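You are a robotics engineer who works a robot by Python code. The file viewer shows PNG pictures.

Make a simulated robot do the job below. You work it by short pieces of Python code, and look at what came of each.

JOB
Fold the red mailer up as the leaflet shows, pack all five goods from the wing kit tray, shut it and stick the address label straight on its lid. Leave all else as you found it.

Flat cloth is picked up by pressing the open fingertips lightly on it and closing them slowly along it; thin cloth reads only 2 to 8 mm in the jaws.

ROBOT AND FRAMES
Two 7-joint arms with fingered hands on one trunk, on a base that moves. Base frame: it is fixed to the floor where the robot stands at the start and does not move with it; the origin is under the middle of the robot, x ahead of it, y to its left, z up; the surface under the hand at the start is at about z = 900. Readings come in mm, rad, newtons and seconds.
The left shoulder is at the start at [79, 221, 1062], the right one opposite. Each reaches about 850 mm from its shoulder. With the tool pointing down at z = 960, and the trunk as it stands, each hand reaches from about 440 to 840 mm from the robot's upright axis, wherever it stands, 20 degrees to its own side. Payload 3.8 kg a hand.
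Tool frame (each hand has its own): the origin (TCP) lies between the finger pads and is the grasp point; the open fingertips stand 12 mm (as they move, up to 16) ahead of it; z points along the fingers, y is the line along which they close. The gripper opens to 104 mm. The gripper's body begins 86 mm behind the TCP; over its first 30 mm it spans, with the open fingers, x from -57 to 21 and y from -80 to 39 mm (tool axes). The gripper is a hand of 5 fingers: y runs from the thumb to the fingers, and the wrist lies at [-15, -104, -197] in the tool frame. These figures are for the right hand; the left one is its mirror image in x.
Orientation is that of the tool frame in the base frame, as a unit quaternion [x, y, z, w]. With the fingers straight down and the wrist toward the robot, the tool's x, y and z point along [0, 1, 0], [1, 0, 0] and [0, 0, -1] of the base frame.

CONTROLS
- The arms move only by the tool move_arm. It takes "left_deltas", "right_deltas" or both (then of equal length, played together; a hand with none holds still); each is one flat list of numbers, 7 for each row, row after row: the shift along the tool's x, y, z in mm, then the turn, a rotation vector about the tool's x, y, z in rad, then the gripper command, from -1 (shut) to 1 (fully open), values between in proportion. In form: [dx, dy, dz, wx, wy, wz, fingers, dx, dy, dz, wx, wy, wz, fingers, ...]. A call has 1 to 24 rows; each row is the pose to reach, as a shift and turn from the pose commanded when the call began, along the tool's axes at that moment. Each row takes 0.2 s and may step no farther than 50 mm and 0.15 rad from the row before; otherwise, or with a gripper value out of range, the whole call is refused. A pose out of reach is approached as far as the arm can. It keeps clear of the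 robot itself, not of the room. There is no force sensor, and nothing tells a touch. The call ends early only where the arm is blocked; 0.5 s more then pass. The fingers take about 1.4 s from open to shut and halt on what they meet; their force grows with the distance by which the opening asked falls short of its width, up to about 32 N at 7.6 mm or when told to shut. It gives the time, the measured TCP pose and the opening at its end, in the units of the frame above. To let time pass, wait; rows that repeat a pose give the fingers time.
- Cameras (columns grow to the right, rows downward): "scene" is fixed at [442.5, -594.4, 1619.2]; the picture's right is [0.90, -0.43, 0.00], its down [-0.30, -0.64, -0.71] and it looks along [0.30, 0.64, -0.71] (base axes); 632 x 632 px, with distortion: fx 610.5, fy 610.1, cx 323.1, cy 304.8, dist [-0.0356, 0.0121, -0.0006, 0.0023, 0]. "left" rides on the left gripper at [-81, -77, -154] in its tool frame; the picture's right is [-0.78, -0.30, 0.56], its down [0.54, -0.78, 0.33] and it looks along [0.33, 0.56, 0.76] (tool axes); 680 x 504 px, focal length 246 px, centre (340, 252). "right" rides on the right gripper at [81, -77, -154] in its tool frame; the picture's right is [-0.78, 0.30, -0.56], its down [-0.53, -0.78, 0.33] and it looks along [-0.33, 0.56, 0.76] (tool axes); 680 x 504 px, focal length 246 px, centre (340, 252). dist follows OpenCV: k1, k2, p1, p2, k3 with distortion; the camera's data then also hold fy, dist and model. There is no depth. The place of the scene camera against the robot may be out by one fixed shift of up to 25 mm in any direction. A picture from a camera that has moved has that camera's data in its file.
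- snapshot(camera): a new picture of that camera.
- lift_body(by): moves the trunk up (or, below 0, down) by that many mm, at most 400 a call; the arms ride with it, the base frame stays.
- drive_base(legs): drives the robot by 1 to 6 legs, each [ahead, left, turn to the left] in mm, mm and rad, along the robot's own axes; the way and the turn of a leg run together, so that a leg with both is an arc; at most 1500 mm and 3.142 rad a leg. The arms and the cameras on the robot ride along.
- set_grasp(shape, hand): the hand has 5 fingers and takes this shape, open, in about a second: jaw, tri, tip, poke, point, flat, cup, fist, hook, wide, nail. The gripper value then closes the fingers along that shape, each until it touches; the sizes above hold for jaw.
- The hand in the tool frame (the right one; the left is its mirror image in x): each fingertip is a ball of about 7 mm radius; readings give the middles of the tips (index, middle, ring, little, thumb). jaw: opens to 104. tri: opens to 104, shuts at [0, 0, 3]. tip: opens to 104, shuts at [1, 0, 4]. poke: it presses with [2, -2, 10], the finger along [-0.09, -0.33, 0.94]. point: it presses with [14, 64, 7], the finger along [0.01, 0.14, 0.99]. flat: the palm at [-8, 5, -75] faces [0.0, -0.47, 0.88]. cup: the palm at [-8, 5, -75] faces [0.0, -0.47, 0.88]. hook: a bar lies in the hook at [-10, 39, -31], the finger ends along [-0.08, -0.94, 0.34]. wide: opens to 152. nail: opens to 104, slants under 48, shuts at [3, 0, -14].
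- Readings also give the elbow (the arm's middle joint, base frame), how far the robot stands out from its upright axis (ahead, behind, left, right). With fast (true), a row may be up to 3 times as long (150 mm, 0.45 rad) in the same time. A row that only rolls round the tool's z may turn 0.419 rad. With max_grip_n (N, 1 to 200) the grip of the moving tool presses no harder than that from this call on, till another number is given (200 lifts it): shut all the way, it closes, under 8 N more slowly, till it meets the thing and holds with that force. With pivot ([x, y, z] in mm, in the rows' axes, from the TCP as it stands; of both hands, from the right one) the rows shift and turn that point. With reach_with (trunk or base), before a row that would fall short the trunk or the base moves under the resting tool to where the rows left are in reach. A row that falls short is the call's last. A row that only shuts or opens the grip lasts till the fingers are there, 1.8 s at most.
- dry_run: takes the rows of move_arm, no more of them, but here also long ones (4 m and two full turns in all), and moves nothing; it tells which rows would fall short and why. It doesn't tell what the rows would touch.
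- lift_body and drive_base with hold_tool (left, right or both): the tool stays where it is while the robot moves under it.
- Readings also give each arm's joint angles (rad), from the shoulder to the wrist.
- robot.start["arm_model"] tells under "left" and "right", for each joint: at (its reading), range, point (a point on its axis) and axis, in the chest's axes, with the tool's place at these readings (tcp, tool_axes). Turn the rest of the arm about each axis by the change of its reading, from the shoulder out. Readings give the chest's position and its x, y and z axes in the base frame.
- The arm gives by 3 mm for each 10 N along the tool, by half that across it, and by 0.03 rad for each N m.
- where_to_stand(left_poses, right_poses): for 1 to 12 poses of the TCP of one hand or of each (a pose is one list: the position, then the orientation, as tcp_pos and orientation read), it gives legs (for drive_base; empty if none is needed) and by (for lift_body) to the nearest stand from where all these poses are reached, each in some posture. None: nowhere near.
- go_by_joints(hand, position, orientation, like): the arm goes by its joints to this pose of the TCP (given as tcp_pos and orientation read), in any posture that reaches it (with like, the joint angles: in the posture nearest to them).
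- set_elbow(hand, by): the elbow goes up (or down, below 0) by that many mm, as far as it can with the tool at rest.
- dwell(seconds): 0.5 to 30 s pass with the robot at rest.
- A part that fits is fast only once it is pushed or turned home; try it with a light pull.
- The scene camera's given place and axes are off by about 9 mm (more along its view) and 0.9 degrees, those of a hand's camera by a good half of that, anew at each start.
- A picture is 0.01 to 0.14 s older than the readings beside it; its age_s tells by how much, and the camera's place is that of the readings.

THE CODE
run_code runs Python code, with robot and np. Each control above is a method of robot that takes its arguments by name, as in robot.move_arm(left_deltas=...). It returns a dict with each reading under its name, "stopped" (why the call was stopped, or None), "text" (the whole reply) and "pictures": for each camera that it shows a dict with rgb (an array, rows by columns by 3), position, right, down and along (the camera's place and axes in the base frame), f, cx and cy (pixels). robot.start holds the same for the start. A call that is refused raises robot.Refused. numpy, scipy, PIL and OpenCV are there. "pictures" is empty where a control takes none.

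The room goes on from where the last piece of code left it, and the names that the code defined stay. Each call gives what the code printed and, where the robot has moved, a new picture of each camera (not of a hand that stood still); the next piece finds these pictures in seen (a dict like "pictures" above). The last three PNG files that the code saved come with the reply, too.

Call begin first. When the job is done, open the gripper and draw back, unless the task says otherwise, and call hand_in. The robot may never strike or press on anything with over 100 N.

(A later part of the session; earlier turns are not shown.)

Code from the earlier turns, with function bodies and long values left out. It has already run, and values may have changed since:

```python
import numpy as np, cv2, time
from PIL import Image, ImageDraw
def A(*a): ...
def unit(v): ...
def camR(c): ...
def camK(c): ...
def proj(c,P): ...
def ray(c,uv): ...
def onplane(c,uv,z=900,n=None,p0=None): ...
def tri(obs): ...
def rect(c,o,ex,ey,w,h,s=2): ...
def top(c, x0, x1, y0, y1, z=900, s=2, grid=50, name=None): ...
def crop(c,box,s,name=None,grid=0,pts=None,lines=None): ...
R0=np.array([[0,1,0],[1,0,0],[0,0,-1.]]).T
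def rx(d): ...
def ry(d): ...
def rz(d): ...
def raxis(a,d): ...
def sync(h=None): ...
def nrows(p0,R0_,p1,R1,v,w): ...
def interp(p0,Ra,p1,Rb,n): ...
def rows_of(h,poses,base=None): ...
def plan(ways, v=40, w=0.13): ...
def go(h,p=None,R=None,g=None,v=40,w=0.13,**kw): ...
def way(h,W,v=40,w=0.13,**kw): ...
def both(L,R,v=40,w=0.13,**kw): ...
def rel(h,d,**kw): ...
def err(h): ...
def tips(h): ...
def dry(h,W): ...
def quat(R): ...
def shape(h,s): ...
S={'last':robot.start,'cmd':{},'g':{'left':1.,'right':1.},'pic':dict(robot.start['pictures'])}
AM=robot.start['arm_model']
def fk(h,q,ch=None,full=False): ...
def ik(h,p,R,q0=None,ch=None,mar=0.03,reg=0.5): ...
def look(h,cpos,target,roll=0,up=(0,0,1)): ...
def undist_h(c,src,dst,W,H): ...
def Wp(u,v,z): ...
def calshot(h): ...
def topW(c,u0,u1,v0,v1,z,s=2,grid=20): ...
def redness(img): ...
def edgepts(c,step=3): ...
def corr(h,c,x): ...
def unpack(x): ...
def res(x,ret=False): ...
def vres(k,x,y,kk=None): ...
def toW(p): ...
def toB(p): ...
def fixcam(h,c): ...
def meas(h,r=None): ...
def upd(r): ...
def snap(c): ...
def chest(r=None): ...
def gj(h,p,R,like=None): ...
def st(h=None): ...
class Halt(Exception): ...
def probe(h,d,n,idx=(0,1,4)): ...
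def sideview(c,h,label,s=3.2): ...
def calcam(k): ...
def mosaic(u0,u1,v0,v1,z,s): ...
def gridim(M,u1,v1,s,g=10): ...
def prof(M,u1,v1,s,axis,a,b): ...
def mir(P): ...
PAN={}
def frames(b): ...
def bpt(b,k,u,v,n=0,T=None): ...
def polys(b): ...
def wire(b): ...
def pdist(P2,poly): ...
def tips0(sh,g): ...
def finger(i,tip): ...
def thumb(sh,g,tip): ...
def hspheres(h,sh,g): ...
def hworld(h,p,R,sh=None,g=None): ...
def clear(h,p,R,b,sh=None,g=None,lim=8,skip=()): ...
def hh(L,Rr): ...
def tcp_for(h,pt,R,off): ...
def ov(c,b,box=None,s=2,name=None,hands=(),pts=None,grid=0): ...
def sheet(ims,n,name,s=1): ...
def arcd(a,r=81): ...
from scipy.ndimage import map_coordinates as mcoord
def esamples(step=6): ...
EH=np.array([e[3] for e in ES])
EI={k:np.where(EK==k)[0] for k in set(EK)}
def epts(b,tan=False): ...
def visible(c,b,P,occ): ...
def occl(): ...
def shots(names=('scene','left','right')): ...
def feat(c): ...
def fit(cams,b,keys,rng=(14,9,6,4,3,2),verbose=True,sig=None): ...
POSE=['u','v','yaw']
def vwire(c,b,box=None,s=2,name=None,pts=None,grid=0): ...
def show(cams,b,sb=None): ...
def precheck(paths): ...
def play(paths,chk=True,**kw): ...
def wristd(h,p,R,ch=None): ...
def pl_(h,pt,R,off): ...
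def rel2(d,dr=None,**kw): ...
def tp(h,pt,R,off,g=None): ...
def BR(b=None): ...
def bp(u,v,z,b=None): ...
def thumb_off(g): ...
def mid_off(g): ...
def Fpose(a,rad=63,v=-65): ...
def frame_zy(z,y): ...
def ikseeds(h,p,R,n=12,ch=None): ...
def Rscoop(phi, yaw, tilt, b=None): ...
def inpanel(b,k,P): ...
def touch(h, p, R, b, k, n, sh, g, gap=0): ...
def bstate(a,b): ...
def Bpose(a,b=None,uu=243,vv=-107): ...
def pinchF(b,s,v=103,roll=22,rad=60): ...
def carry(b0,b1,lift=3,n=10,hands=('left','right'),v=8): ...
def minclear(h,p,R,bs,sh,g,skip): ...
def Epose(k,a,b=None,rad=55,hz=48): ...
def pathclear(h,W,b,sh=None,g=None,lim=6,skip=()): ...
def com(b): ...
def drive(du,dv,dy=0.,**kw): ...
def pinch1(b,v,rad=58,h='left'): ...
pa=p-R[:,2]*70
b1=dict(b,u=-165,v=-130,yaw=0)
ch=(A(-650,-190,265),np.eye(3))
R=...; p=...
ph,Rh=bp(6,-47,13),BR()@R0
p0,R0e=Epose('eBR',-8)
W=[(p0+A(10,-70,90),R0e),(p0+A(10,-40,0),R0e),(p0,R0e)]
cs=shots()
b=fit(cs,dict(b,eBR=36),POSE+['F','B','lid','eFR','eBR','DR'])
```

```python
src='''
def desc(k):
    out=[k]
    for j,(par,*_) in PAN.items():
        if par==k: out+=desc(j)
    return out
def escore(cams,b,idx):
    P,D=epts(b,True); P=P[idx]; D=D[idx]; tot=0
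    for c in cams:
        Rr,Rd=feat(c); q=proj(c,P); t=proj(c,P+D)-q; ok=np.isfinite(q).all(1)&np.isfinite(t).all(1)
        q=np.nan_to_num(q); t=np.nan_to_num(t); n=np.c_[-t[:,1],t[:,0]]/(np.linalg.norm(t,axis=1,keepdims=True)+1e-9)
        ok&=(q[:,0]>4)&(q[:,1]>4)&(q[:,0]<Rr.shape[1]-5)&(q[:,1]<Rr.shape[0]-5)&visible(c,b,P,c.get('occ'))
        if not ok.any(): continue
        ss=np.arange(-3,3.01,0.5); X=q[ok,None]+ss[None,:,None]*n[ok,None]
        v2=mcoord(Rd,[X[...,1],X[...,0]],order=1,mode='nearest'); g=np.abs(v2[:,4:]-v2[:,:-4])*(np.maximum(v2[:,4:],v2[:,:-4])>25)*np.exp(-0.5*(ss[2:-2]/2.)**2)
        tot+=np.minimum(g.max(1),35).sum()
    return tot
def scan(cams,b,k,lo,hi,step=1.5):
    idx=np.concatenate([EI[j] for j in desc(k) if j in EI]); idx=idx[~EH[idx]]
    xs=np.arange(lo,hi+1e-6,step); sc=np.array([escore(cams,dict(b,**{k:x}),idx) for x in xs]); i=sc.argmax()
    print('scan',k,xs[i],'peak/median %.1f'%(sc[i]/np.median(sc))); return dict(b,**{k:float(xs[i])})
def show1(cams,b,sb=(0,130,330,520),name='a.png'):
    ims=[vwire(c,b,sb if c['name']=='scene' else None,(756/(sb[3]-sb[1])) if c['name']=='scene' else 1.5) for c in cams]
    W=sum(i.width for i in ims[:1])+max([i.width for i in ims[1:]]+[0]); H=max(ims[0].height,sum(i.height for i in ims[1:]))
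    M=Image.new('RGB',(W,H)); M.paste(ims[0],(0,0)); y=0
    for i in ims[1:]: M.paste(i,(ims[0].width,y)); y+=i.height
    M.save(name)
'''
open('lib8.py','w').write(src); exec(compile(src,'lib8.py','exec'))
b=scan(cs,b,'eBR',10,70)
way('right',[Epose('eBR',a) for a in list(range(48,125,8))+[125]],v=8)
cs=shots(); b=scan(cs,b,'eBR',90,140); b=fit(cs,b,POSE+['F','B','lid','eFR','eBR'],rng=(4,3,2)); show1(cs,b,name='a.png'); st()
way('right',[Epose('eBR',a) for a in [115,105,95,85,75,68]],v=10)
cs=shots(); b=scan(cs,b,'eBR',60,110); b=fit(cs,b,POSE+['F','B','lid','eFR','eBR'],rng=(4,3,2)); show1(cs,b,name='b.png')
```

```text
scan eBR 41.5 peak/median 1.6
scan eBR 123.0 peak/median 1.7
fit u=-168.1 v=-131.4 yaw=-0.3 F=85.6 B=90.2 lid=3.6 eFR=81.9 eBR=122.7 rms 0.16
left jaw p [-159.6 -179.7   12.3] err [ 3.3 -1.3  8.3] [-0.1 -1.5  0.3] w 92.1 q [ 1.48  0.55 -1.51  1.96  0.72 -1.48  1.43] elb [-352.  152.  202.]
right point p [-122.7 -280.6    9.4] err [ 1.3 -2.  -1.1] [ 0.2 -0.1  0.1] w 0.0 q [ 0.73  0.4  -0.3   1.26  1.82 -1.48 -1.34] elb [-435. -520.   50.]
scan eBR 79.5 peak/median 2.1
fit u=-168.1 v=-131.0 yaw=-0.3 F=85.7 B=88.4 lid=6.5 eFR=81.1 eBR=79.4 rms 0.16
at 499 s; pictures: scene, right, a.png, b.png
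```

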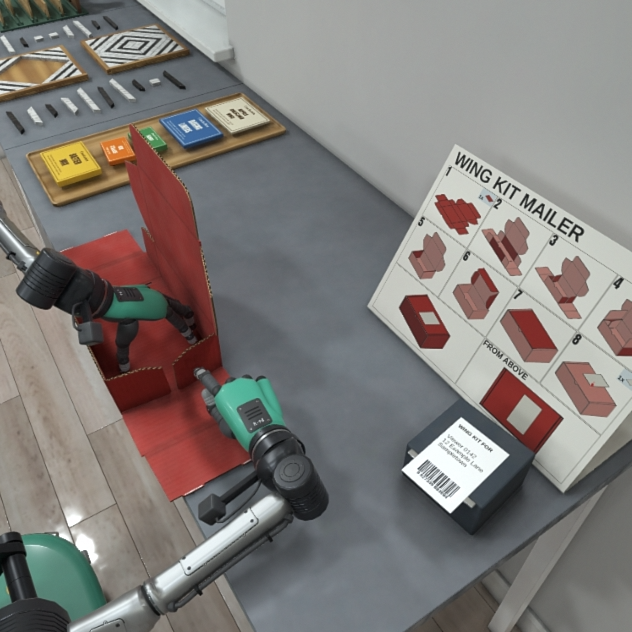

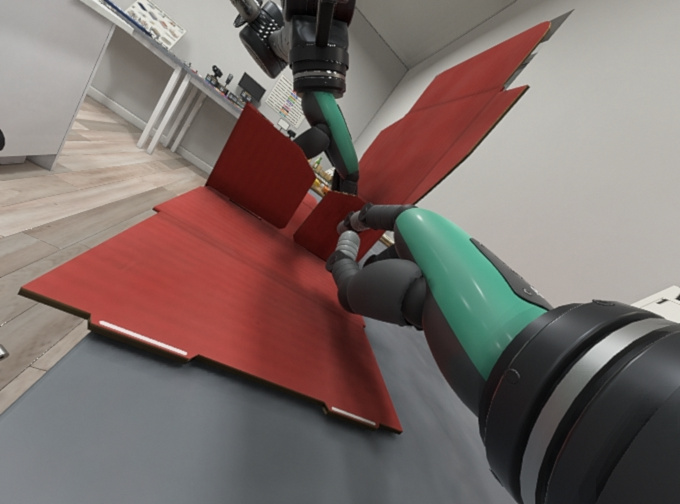

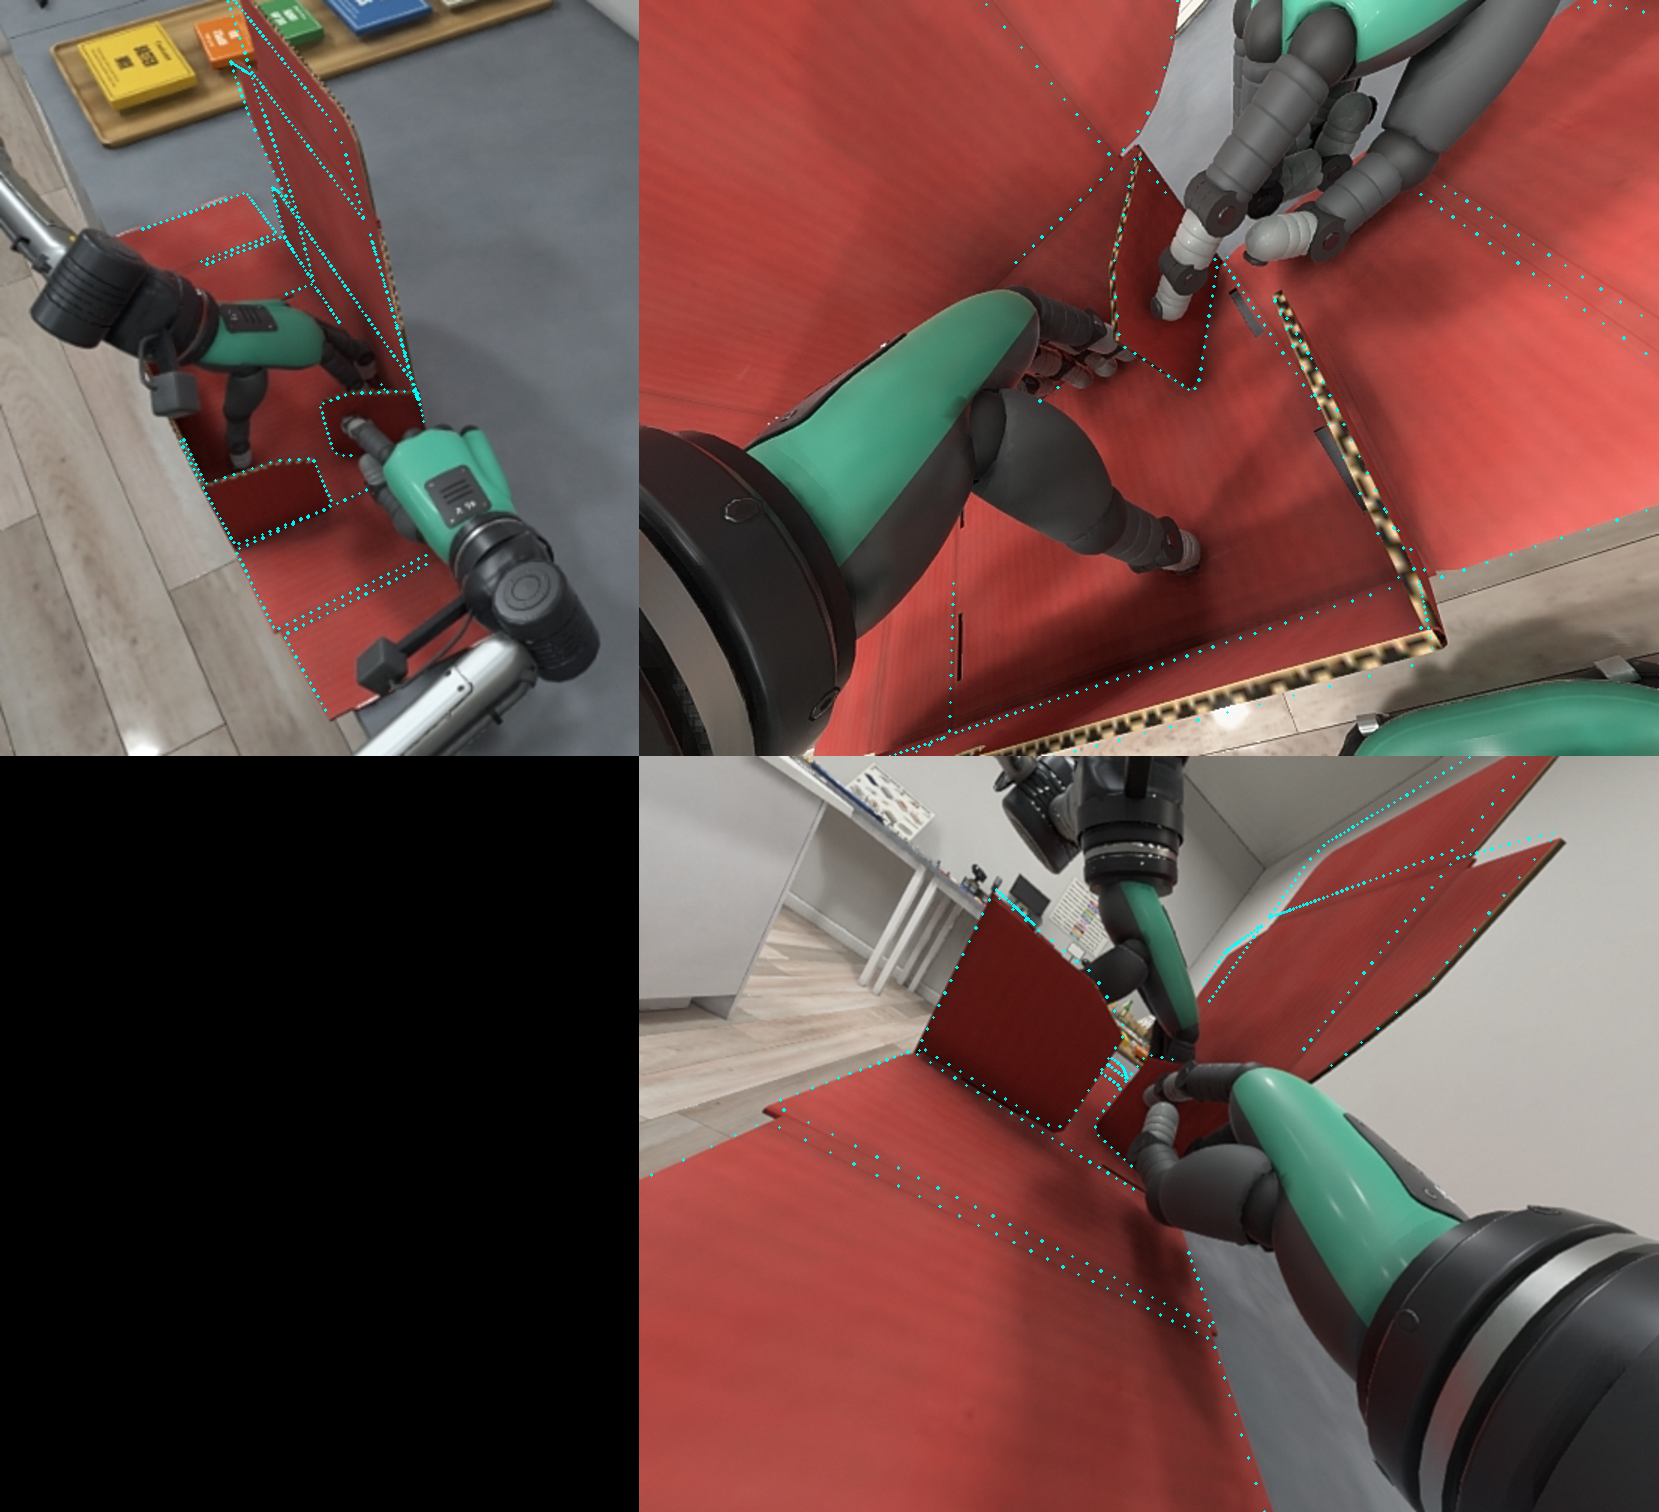

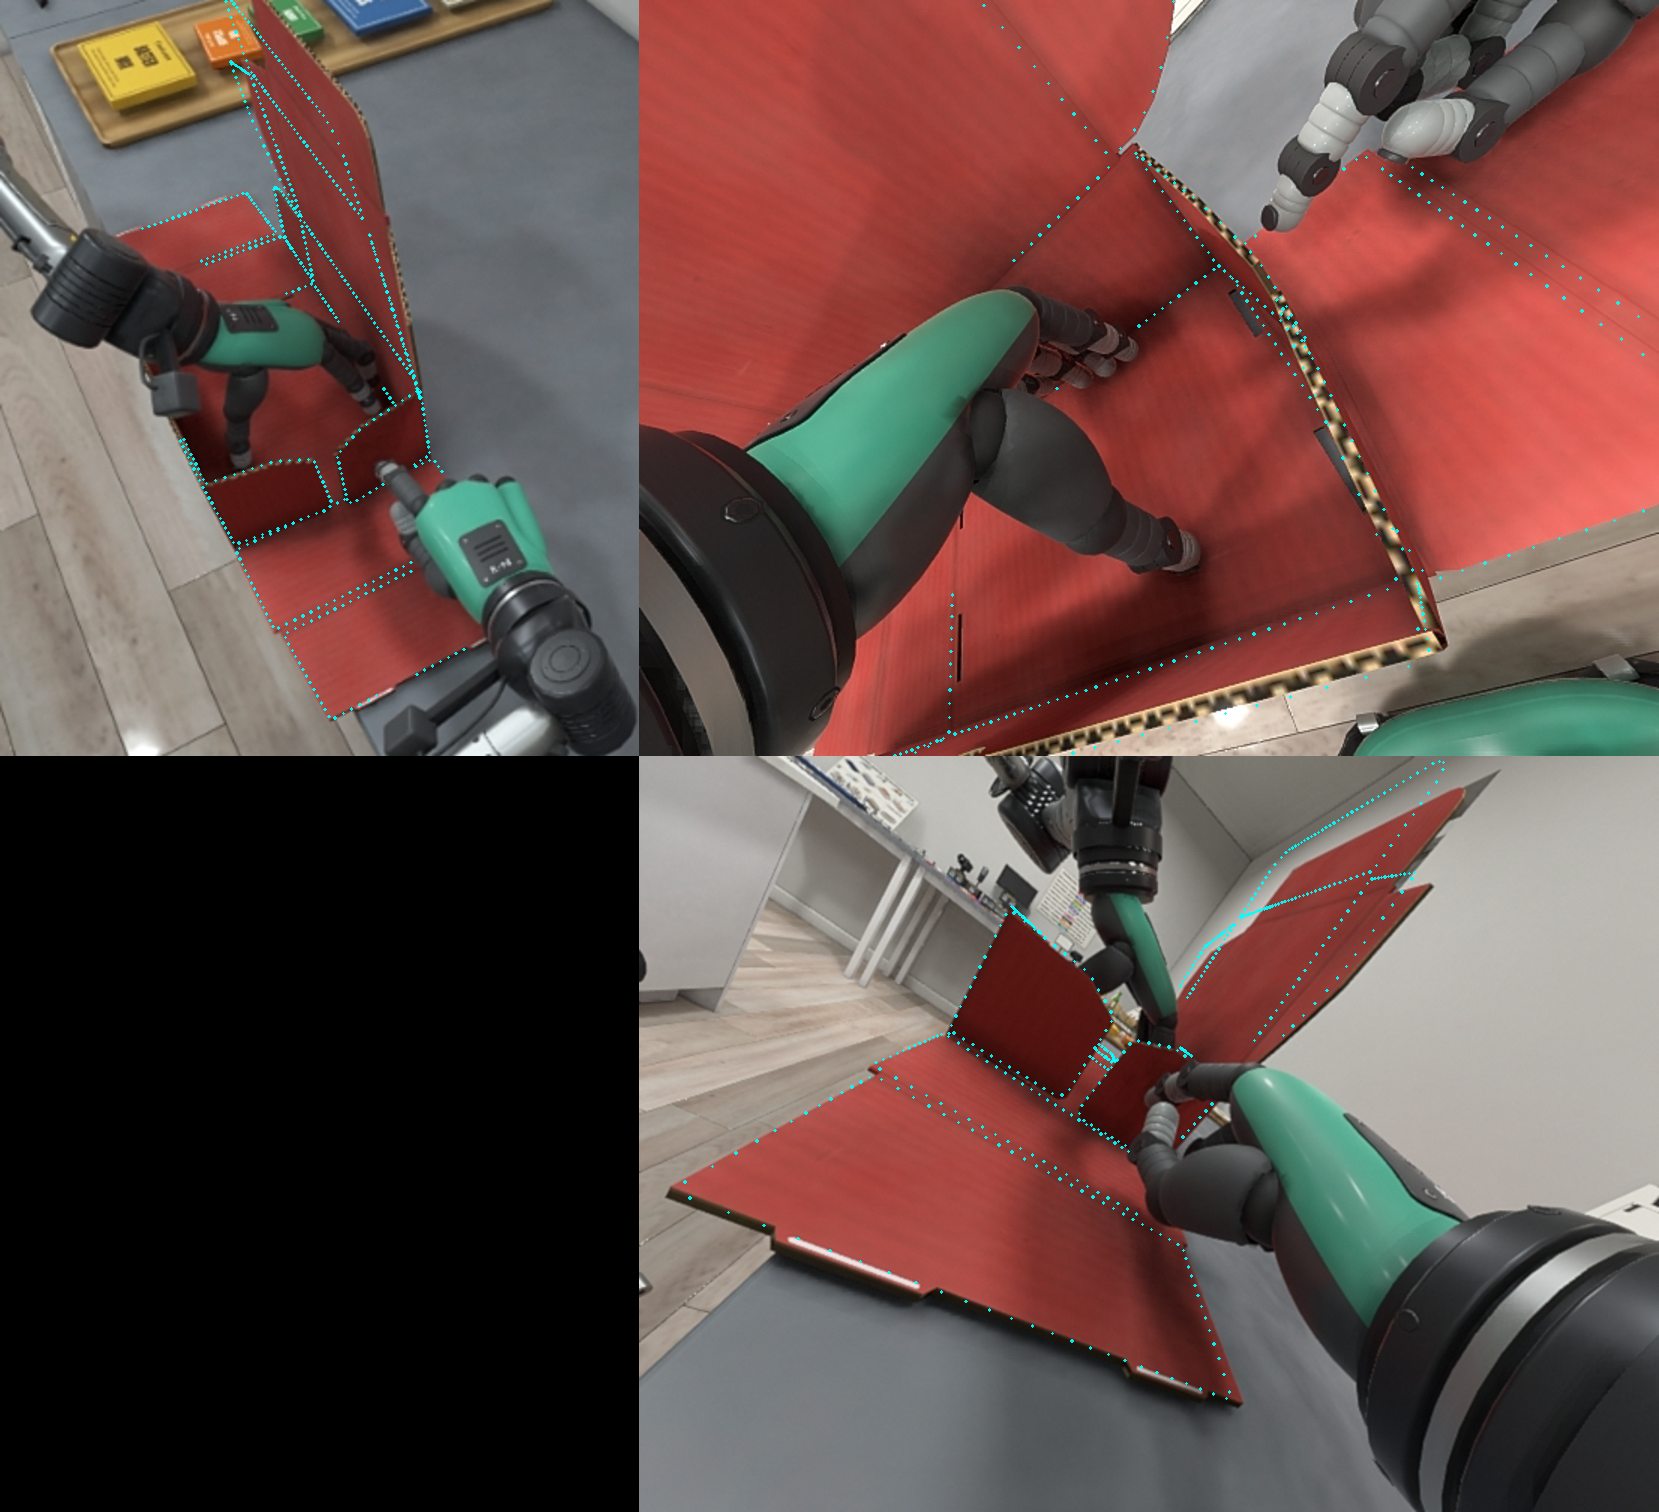

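```python
b=scan(cs,b,'lid',-6,10,1)
print(clear('left',*meas('left'),dict(b,eBR=134,eFR=133),'jaw',0.85,lim=15))
for k,a in [('eBR',134),('eFR',133)]:
    p,R=Epose(k,a); print(k,clear('right',p,R,dict(b,**{k:a}),'point',1,lim=10),hh((*meas('left'),'jaw',0.85),(p,R,'point',1)))
way('right',[Epose('eBR',a) for a in [80,90,100,110,118,126,133]],v=8)
c1=shots(('scene','left')); bb=scan(c1,b,'eBR',110,145)
way('right',[Epose('eBR',a) for a in [120,105,90,78,68]],v=10)
pa,Ra=Epose('eFR',72)
W=[(S['cmd']['right'][0]+A(-20,-15,0),),(pa+A(0,-10,0),Ra),(pa,Ra)]
print(pathclear('right',W,dict(b,eBR=86)))
way('right',W,v=20)
cs=shots(); b=scan(cs,b,'eBR',70,100,1); b=fit(cs,b,POSE+['F','B','lid','eFR','eBR'],rng=(4,3,2)); show1(cs,b,name='b.png')
```

```text
scan lid 1.0 peak/median 3.2
{'base': ('th3', -2.7), 'B': ('mid2', 2.2), 'eBR': ('idx1', 11.6), 'eFR': ('th1', 5.6), 'table': ('th3', -0.9)}
eBR {'eBR': ('idx3', 1.7)} (23.2, 'idx1', 'idx3')
eFR {'eBR': ('rng1', 3.6), 'eFR': ('idx3', 0.8)} (23.2, 'th1', 'idx3')
scan eBR 129.5 peak/median 2.2
{}
scan eBR 86.0 peak/median 1.7
fit u=-168.2 v=-131.1 yaw=-0.3 F=85.3 B=86.3 lid=3.5 eFR=81.1 eBR=86.2 rms 0.18
at 505 s; pictures: scene, right, b.png
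```

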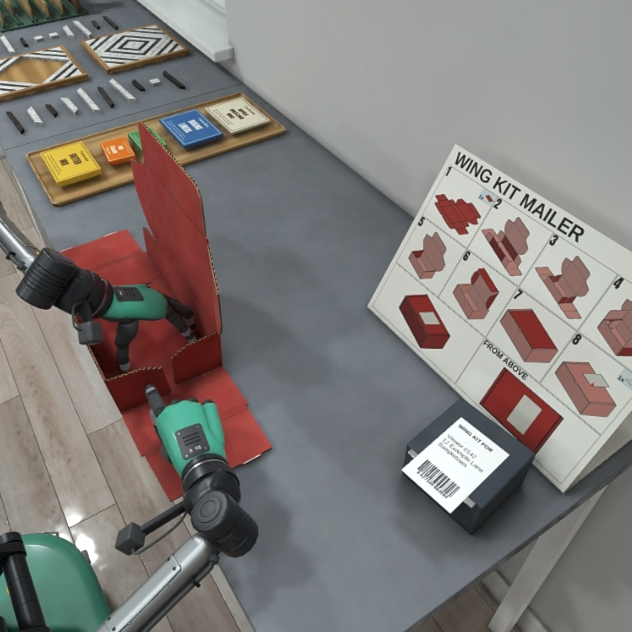

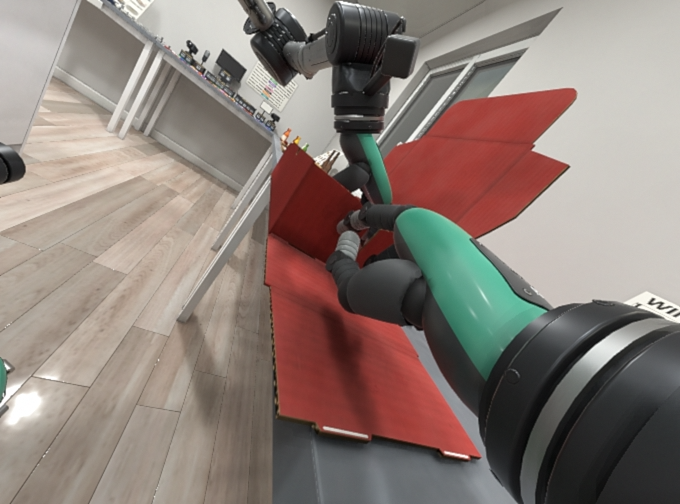

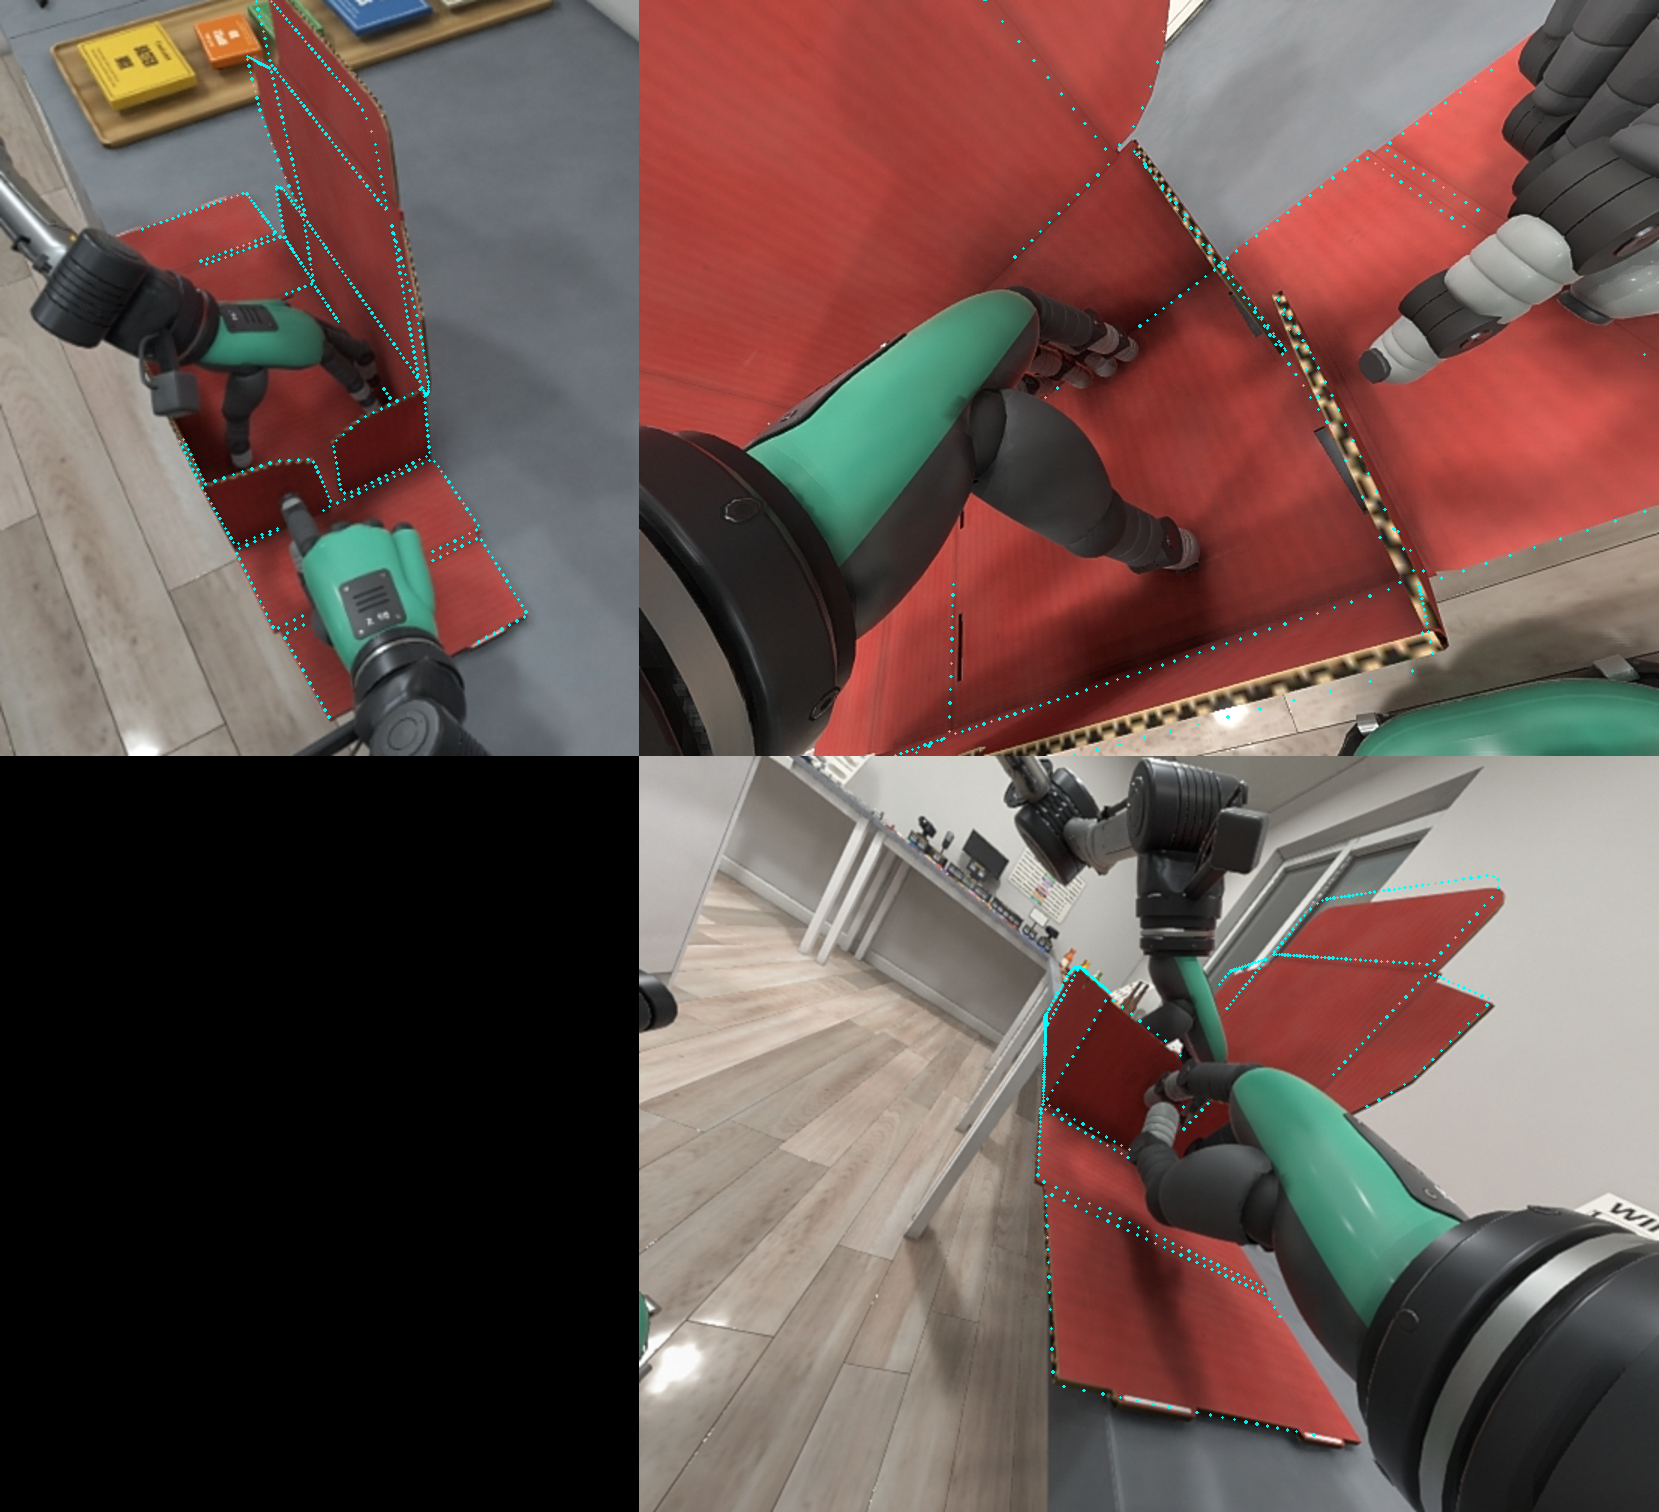

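```python
BX=dict(b)
way('right',[(S['cmd']['right'][0]+A(-10,-40,30),),(S['cmd']['right'][0]+A(-30,-60,140),)],v=30)
rel('left',(0,0,12),v=5); way('left',[(S['cmd']['left'][0]+A(-8,0,40),),(S['cmd']['left'][0]+A(-25,0,130),)],v=25)
# left hand out to the left, turned
pl,Rl=Epose('eFL',-8)
W=[(A(-200,-60,150),rz(-25)@R0),(pl+A(-10,0,150),Rl)]
print(pl,pathclear('left',W,b,lim=20))
drive(0,120)
print(pathclear('left',W[1:],b,lim=20)); dry('left',W[1:])
Wr=[(bp(-20,-60,150),R0)]
print(pathclear('right',Wr,b,lim=20)); dry('right',Wr)
for k in ['eFL','eBL']:
  for a in [-8,60,130]:
    p,R=Epose(k,a); print(k,a,p.round(0),wristd('left',p,R),(p+R@A(15,-104,-197)).round(0))
print(wristd('right',bp(6,47,13),R0))
```

```text
[-269.663   96.375    8.855] {}
chest [-649.  -77.  265.] hd 0.2
{}
every row is in reach
left fingertips at the last pose, as now bent (base frame): [[340.0, 297.0, 1090.0], [355.0, 304.0, 1090.0], [370.0, 313.0, 1093.0], [378.0, 331.0, 1105.0], [309.0, 378.0, 1020.0]]
{}
every row is in reach
right fingertips at the last pose, as now bent (base frame): [[512.0, 89.0, 1051.0], [446.0, 57.0, 1108.0], [446.0, 41.0, 1114.0], [447.0, 29.0, 1118.0], [479.0, 89.0, 1078.0]]
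eFL -8 [-270.   96.    9.] 370 [-318.  298.   93.]
eFL 60 [-204.   77.   14.] 442 [-223.  283.   98.]
eFL 130 [-191.   12.   14.] 470 [-175.  218.   98.]
eBL -8 [-54.  94.   9.] 583 [-74. 300.  93.]
eBL 60 [-114.   75.   13.] 549 [-105.  282.   97.]
eBL 130 [-116.   11.   13.] 541 [-100.  217.   97.]
400
at 512 s; pictures: scene, right, left
```

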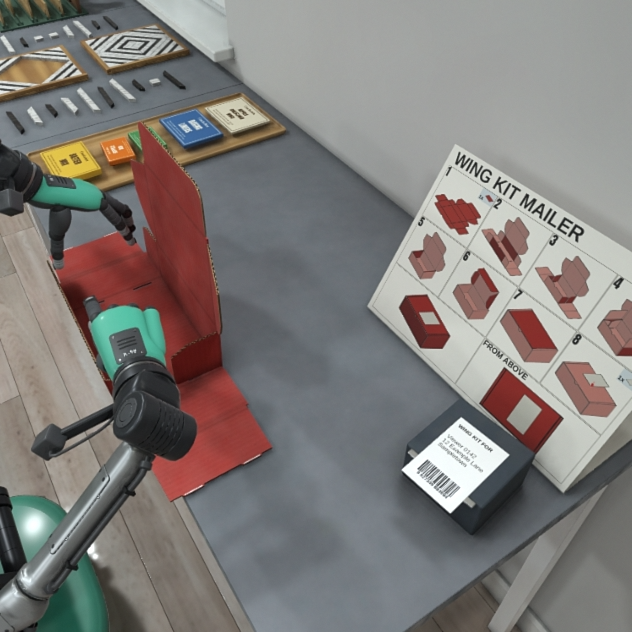

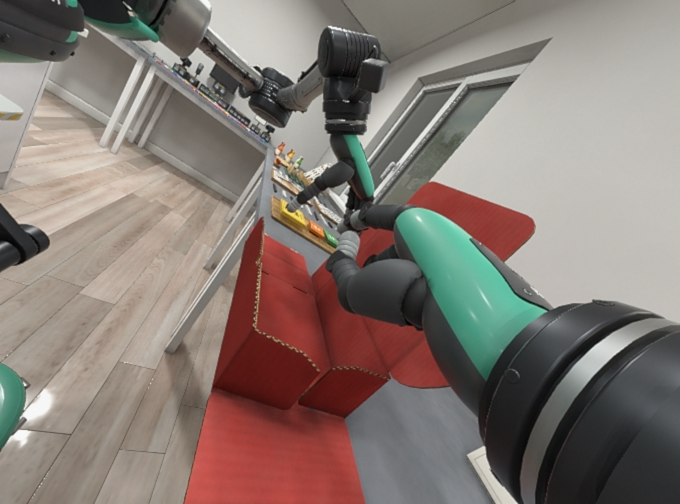

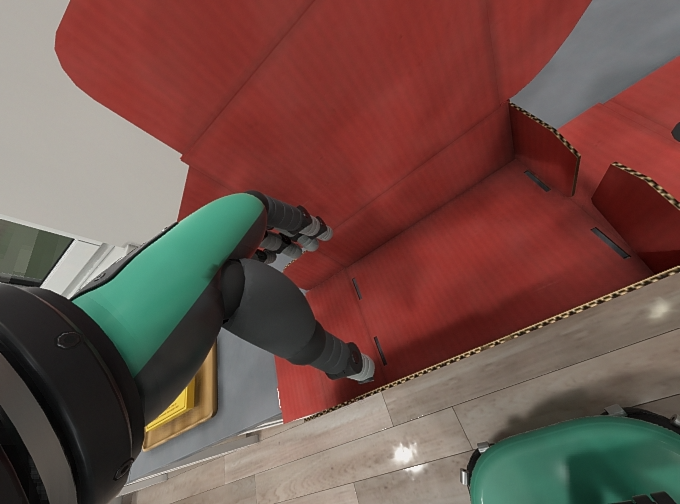

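```python
way('left',W[1:]); shape('left','point')
way('right',Wr); shape('right','jaw')
cs=shots(); b=fit(cs,b,POSE+['F','B','lid','T','eFR','eBR','eFL','eBL','DR','DL'],rng=(6,4,3,2)); BX=dict(b)
ph,Rh=bp(6,45,13),BR()@R0
print(clear('right',ph,Rh,dict(b,eBL=130,eFL=130),'jaw',0.85,lim=20))
way('right',[(ph+A(-10,0,120),Rh,0.85),(ph+A(-4,0,25),Rh,0.85)],v=30)
go('right',ph+A(0,0,2),v=10); go('right',ph+A(0,0,-9),v=4); st('right')
p0,R0e=Epose('eFL',-12)
W=[(p0+A(-10,10,70),R0e),(p0,R0e)]
print(pathclear('left',W,b))
way('left',W,v=30)
way('left',[Epose('eFL',a) for a in range(-4,46,8)],v=8)
st()
cs=shots(); b=scan(cs,b,'eFL',10,70); b=fit(cs,b,POSE+['F','B','lid','eFL'],rng=(5,3,2)); show1(cs,b)
```

```text
fit u=-168.9 v=-131.8 yaw=-0.4 F=86.7 B=85.9 lid=0.8 T=3.1 eFR=83.3(?1) eBR=89.7(?1) eFL=-0.9 eBL=-0.5 DR=16.6 DL=1.7 rms 0.17
{'base': ('idx3', -1.5), 'B': ('mid2', 5.7), 'eBL': ('idx1', 16.4), 'eFL': ('th1', 14.3), 'table': ('idx3', 0.3)}
right jaw p [-162.2  -84.2   11.9] err [0.4 2.7 7.9] [ 0.  -1.1  0. ] w 94.2 q [ 1.24  0.49 -1.26  1.95  0.57 -1.61  1.28] elb [-364. -408.  148.]
{}
DRY RUN: ['left hand would fall short: row 5, 6 (row 5: joint 3, 5 at its end (1 is at the shoulder); short by 13.0 mm and 0.0 rad; another posture of the arm reaches the last pose; with reach_with the robot looks for a place from which the rows are in reach)']
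Traceback (most recent call last):
  File "code92", line 11, in <module>
    way('left',W,v=30)
    ~~~^^^^^^^^^^^^^^^
Halt
at 526 s; pictures: scene, right, left
```

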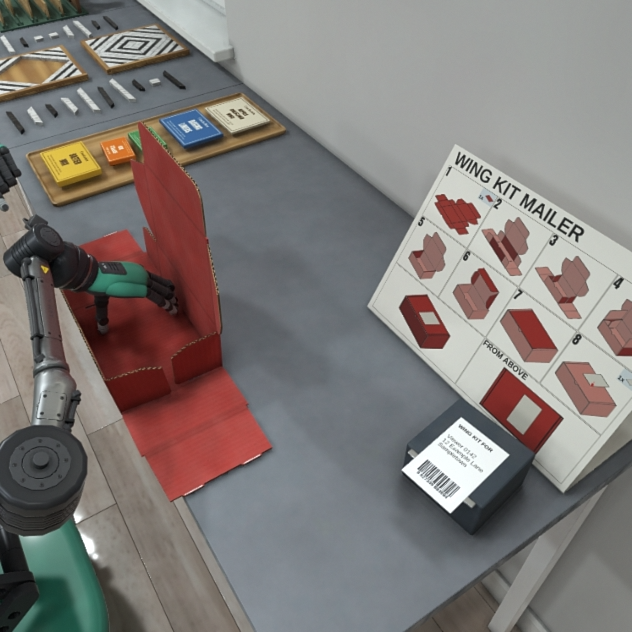

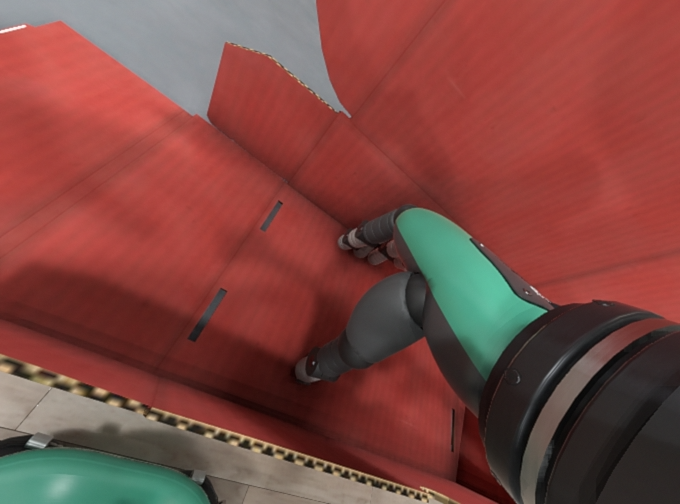

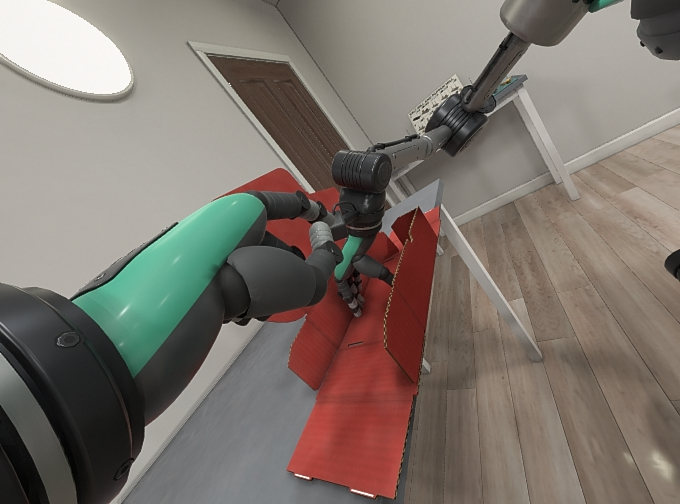

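```python
st('left'); print(AM['left']['range'],AM['right']['range'])
pc,Rc=S['cmd']['left']
for q0 in [[0.74,0.48,-0.21,1.18,1.85,-1.53,-1.38],[1.0,0.6,-0.3,1.9,1.8,-1.5,-1.0],S['last']['left_joint angles']]:
    for p_,R_ in [(pc,Rc),(p0,R0e),Epose('eFL',130),Epose('eBL',-8)]:
        q,e=ik('left',p_,R_,q0); print(q.round(2),round(e,1),fk('left',q,full=True)[2][3].round(0))
    print()
```

```text
left point p [-282.7   97.   159.2] err [-3.   0.7  0.3] [ 0.3 -0.2 -0.1] w 96.0 q [ 1.51  1.72 -1.45  2.25  2.85 -0.74 -1.42] elb [-623.  436.  266.]
[[-1.15192, 2.96706], [-0.40143, 2.56563], [-2.56563, 2.56563], [0.03491, 2.51327], [-2.86234, 2.86234], [-2.00713, 2.00713], [-3.00197, 3.00197]] [[-1.15192, 2.96706], [-0.40143, 2.56563], [-2.56563, 2.56563], [0.03491, 2.51327], [-2.86234, 2.86234], [-2.00713, 2.00713], [-3.00197, 3.00197]]
[ 0.22  0.5   0.38  2.24  1.81 -1.5  -0.67] 0.0 [-564.  295.   13.]
[-0.06  0.42  0.29  2.07  1.74 -1.41 -1.13] 0.0 [-635.  269.   -5.]
[ 0.5   0.48 -0.22  1.61  1.84 -1.44 -1.23] 0.0 [-491.  273.   26.]
[ 0.92  0.41 -0.23  0.89  1.79 -1.52 -1.47] 0.0 [-401.  256.   91.]

[ 0.22  0.49  0.39  2.24  1.8  -1.52 -0.66] 0.0 [-561.  290.   11.]
[-0.07  0.43  0.28  2.07  1.75 -1.4  -1.14] 0.0 [-636.  273.   -3.]
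[ 0.52  0.55 -0.3   1.61  1.91 -1.37 -1.25] 0.0 [-490.  290.   37.]
[ 0.93  0.44 -0.28  0.89  1.84 -1.5  -1.48] 0.0 [-401.  261.   94.]

[ 1.64  1.71 -1.57  2.24  2.83 -0.75 -1.4 ] 0.0 [-626.  437.  261.]
[-0.14  1.44 -0.19  2.07  2.83 -0.69 -1.82] 0.0 [-598.  433.  209.]
[ 1.3   1.01 -1.51  1.61  2.83 -0.93 -1.74] 0.0 [-447.  376.  191.]
[ 1.32  0.73 -1.41  0.89  2.83 -1.21 -1.75] 0.0 [-392.  318.  178.]
at 526 s; pictures: none, as the robot has not moved
```

```python
r=upd(robot.set_elbow(hand='left',by=-220)); print(r['stopped']); st()
way('left',W,v=30)
way('left',[Epose('eFL',a) for a in range(-4,46,8)],v=8)
st()
cs=shots(); b=scan(cs,b,'eFL',10,70); b=fit(cs,b,POSE+['F','B','lid','eFL'],rng=(5,3,2)); show1(cs,b)
```

```text
None
left point p [-282.9   97.2  159.3] err [-3.3  0.8  0.4] [-0.2 -0.2  0. ] w 96.0 q [ 2.71  1.85 -2.52  2.25  2.5  -0.85 -1.12] elb [-627.  432.  188.]
right jaw p [-163.   -84.4   13.4] err [-0.4  2.5  9.4] [ 0.1 -1.1  0.3] w 90.5 q [ 1.26  0.5  -1.28  1.96  0.59 -1.61  1.29] elb [-361. -408.  149.]
DRY RUN: ['left hand would fall short: row 5, 6 (row 5: joint 3, 5 at its end (1 is at the shoulder); short by 13.0 mm and 0.0 rad; another posture of the arm reaches the last pose; with reach_with the robot looks for a place from which the rows are in reach)']
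Traceback (most recent call last):
  File "code94", line 2, in <module>
    way('left',W,v=30)
    ~~~^^^^^^^^^^^^^^^
Halt
at 528 s; pictures: scene, right
```

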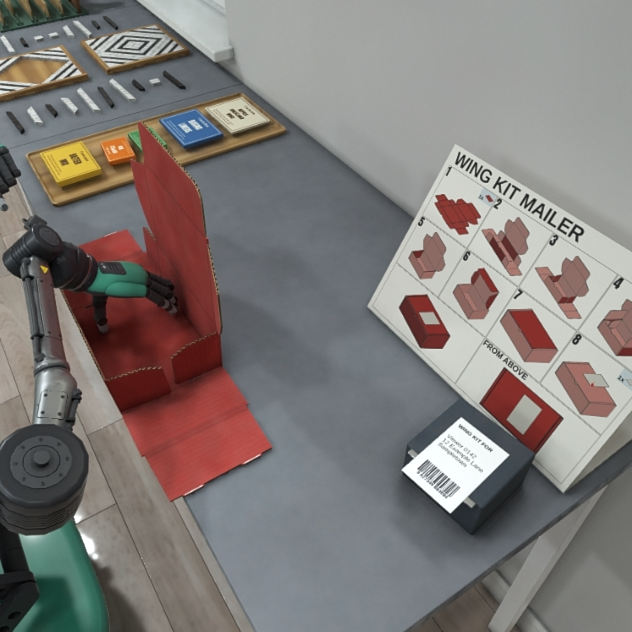

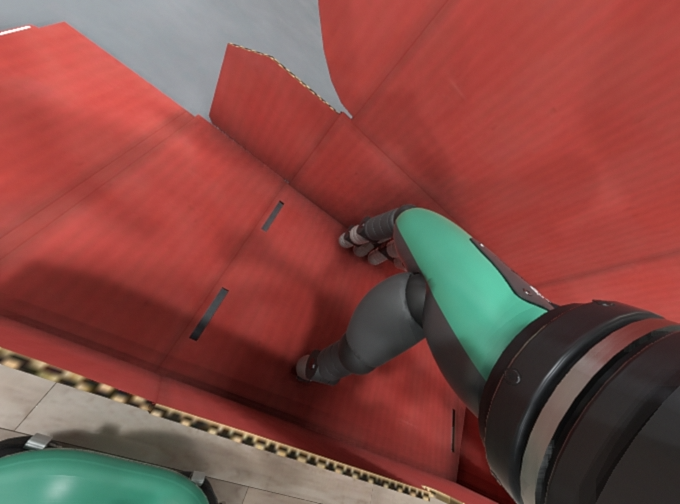

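```python
sync(); rel('right',(0,0,14),v=5); st('right'); sync('right')
pf=A(-300,170,230)
way('left',[(pf,Rc)]); st('left')
qa=np.array(S['last']['left_joint angles']); qb,e=ik('left',pf,Rc,[0.3,0.6,0.3,2.2,1.8,-1.5,-0.67]); print(qb,e)
for t in np.linspace(0,1,9):
    P,Q,pts=fk('left',qa+(qb-qa)*t,full=True); print(round(t,2),P.round(0),pts[3].round(0),pts[5].round(0))
```

```text
right jaw p [-162.8  -84.2   18. ] err [ 0.2  0.2 -9.4] [-0.2  1.2 -0.4] w 94.5 q [ 1.27  0.49 -1.26  1.96  0.62 -1.64  1.28] elb [-359. -411.  154.]
left point p [-297.1  171.2  227.2] err [ 2.9  1.2 -2.8] [-0.  -0.1  0.2] w 96.0 q [ 2.59  1.92 -2.14  2.13  2.59 -1.14 -1.01] elb [-647.  429.  195.]
[ 0.352  0.638  0.581  2.144  2.027 -1.653 -0.544] 0.00044570871229529524
0.0 [-297.  171.  229.] [-646.  430.  192.] [-346.  372.  313.]
0.12 [-301.  167.  231.] [-629.  439.  240.] [-338.  344.  363.]
0.25 [-304.  144.  235.] [-592.  439.  271.] [-324.  296.  398.]
0.38 [-307.  111.  240.] [-547.  432.  277.] [-313.  248.  417.]
0.5 [-313.   80.  248.] [-505.  420.  258.] [-309.  216.  426.]
0.62 [-316.   64.  259.] [-477.  404.  217.] [-309.  213.  426.]
0.75 [-313.   71.  268.] [-470.  384.  161.] [-310.  243.  411.]
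0.88 [-303.  108.  262.] [-490.  361.  100.] [-318.  300.  374.]
1.0 [-300.  170.  230.] [-537.  333.   47.] [-348.  372.  314.]
at 530 s; pictures: scene, right, left
```

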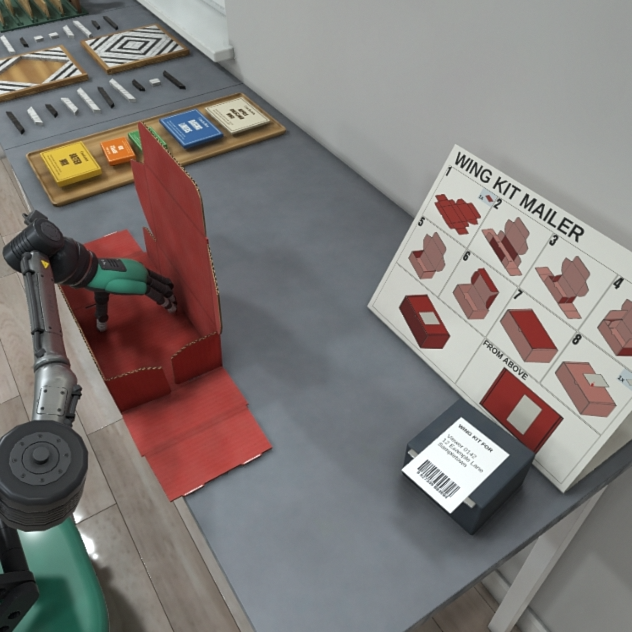

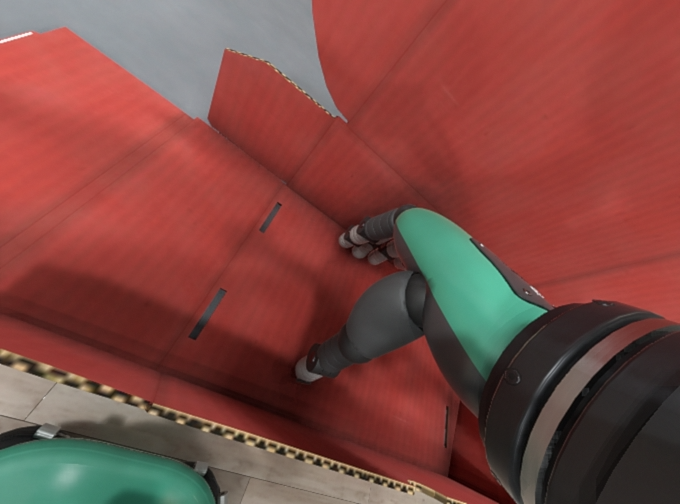

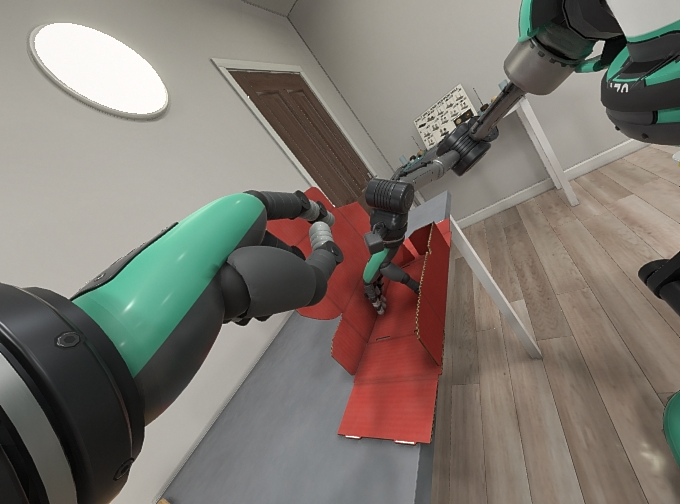

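```python
pf=A(-300,210,240); way('left',[(pf,Rc)])
qb,e=ik('left',pf,Rc,qb); gj('left',pf,Rc,like=qb); st('left')
go('right',ph+A(0,0,2),Rh,v=10); go('right',ph+A(0,0,-9),v=4); st('right')
W=[(p0+A(-10,30,120),R0e),(p0+A(-8,8,50),R0e),(p0,R0e)]
print(pathclear('left',W,b))
way('left',W,v=30)
way('left',[Epose('eFL',a) for a in range(-4,46,8)],v=8)
st()
cs=shots(); b=scan(cs,b,'eFL',10,70); b=fit(cs,b,POSE+['F','B','lid','eFL'],rng=(5,3,2)); show1(cs,b)
```

```text
left point p [-300.6  211.3  240.4] err [-0.6  1.3  0.4] [-0.1 -0.2 -0.1] w 96.0 q [-0.74  1.25  1.2   2.02  2.69 -1.23 -1.09] elb [-656.  430.  208.]
right jaw p [-162.5  -88.    13.5] err [ 0.  -1.1  9.5] [ 0.1 -0.8 -0. ] w 94.3 q [ 1.25  0.51 -1.28  1.95  0.59 -1.6   1.29] elb [-363. -411.  156.]
{}
left point p [-217.8   89.1   12.7] err [-1.9  1.9  0.6] [ 0.  -0.1  0. ] w 96.0 q [ 0.3   1.02 -0.33  1.81  2.31 -1.01 -1.4 ] elb [-557.  391.  105.]
right jaw p [-162.8  -87.9   13.9] err [-0.3 -1.1  9.9] [ 0.2 -1.2 -0.1] w 91.4 q [ 1.26  0.51 -1.28  1.96  0.59 -1.61  1.3 ] elb [-365. -413.  152.]
scan eFL 44.5 peak/median 1.8
fit u=-168.7 v=-132.2 yaw=-0.4 F=86.9 B=86.2 lid=-0.0 eFL=44.0 rms 0.20
at 545 s; pictures: scene, right, left, a.png
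```

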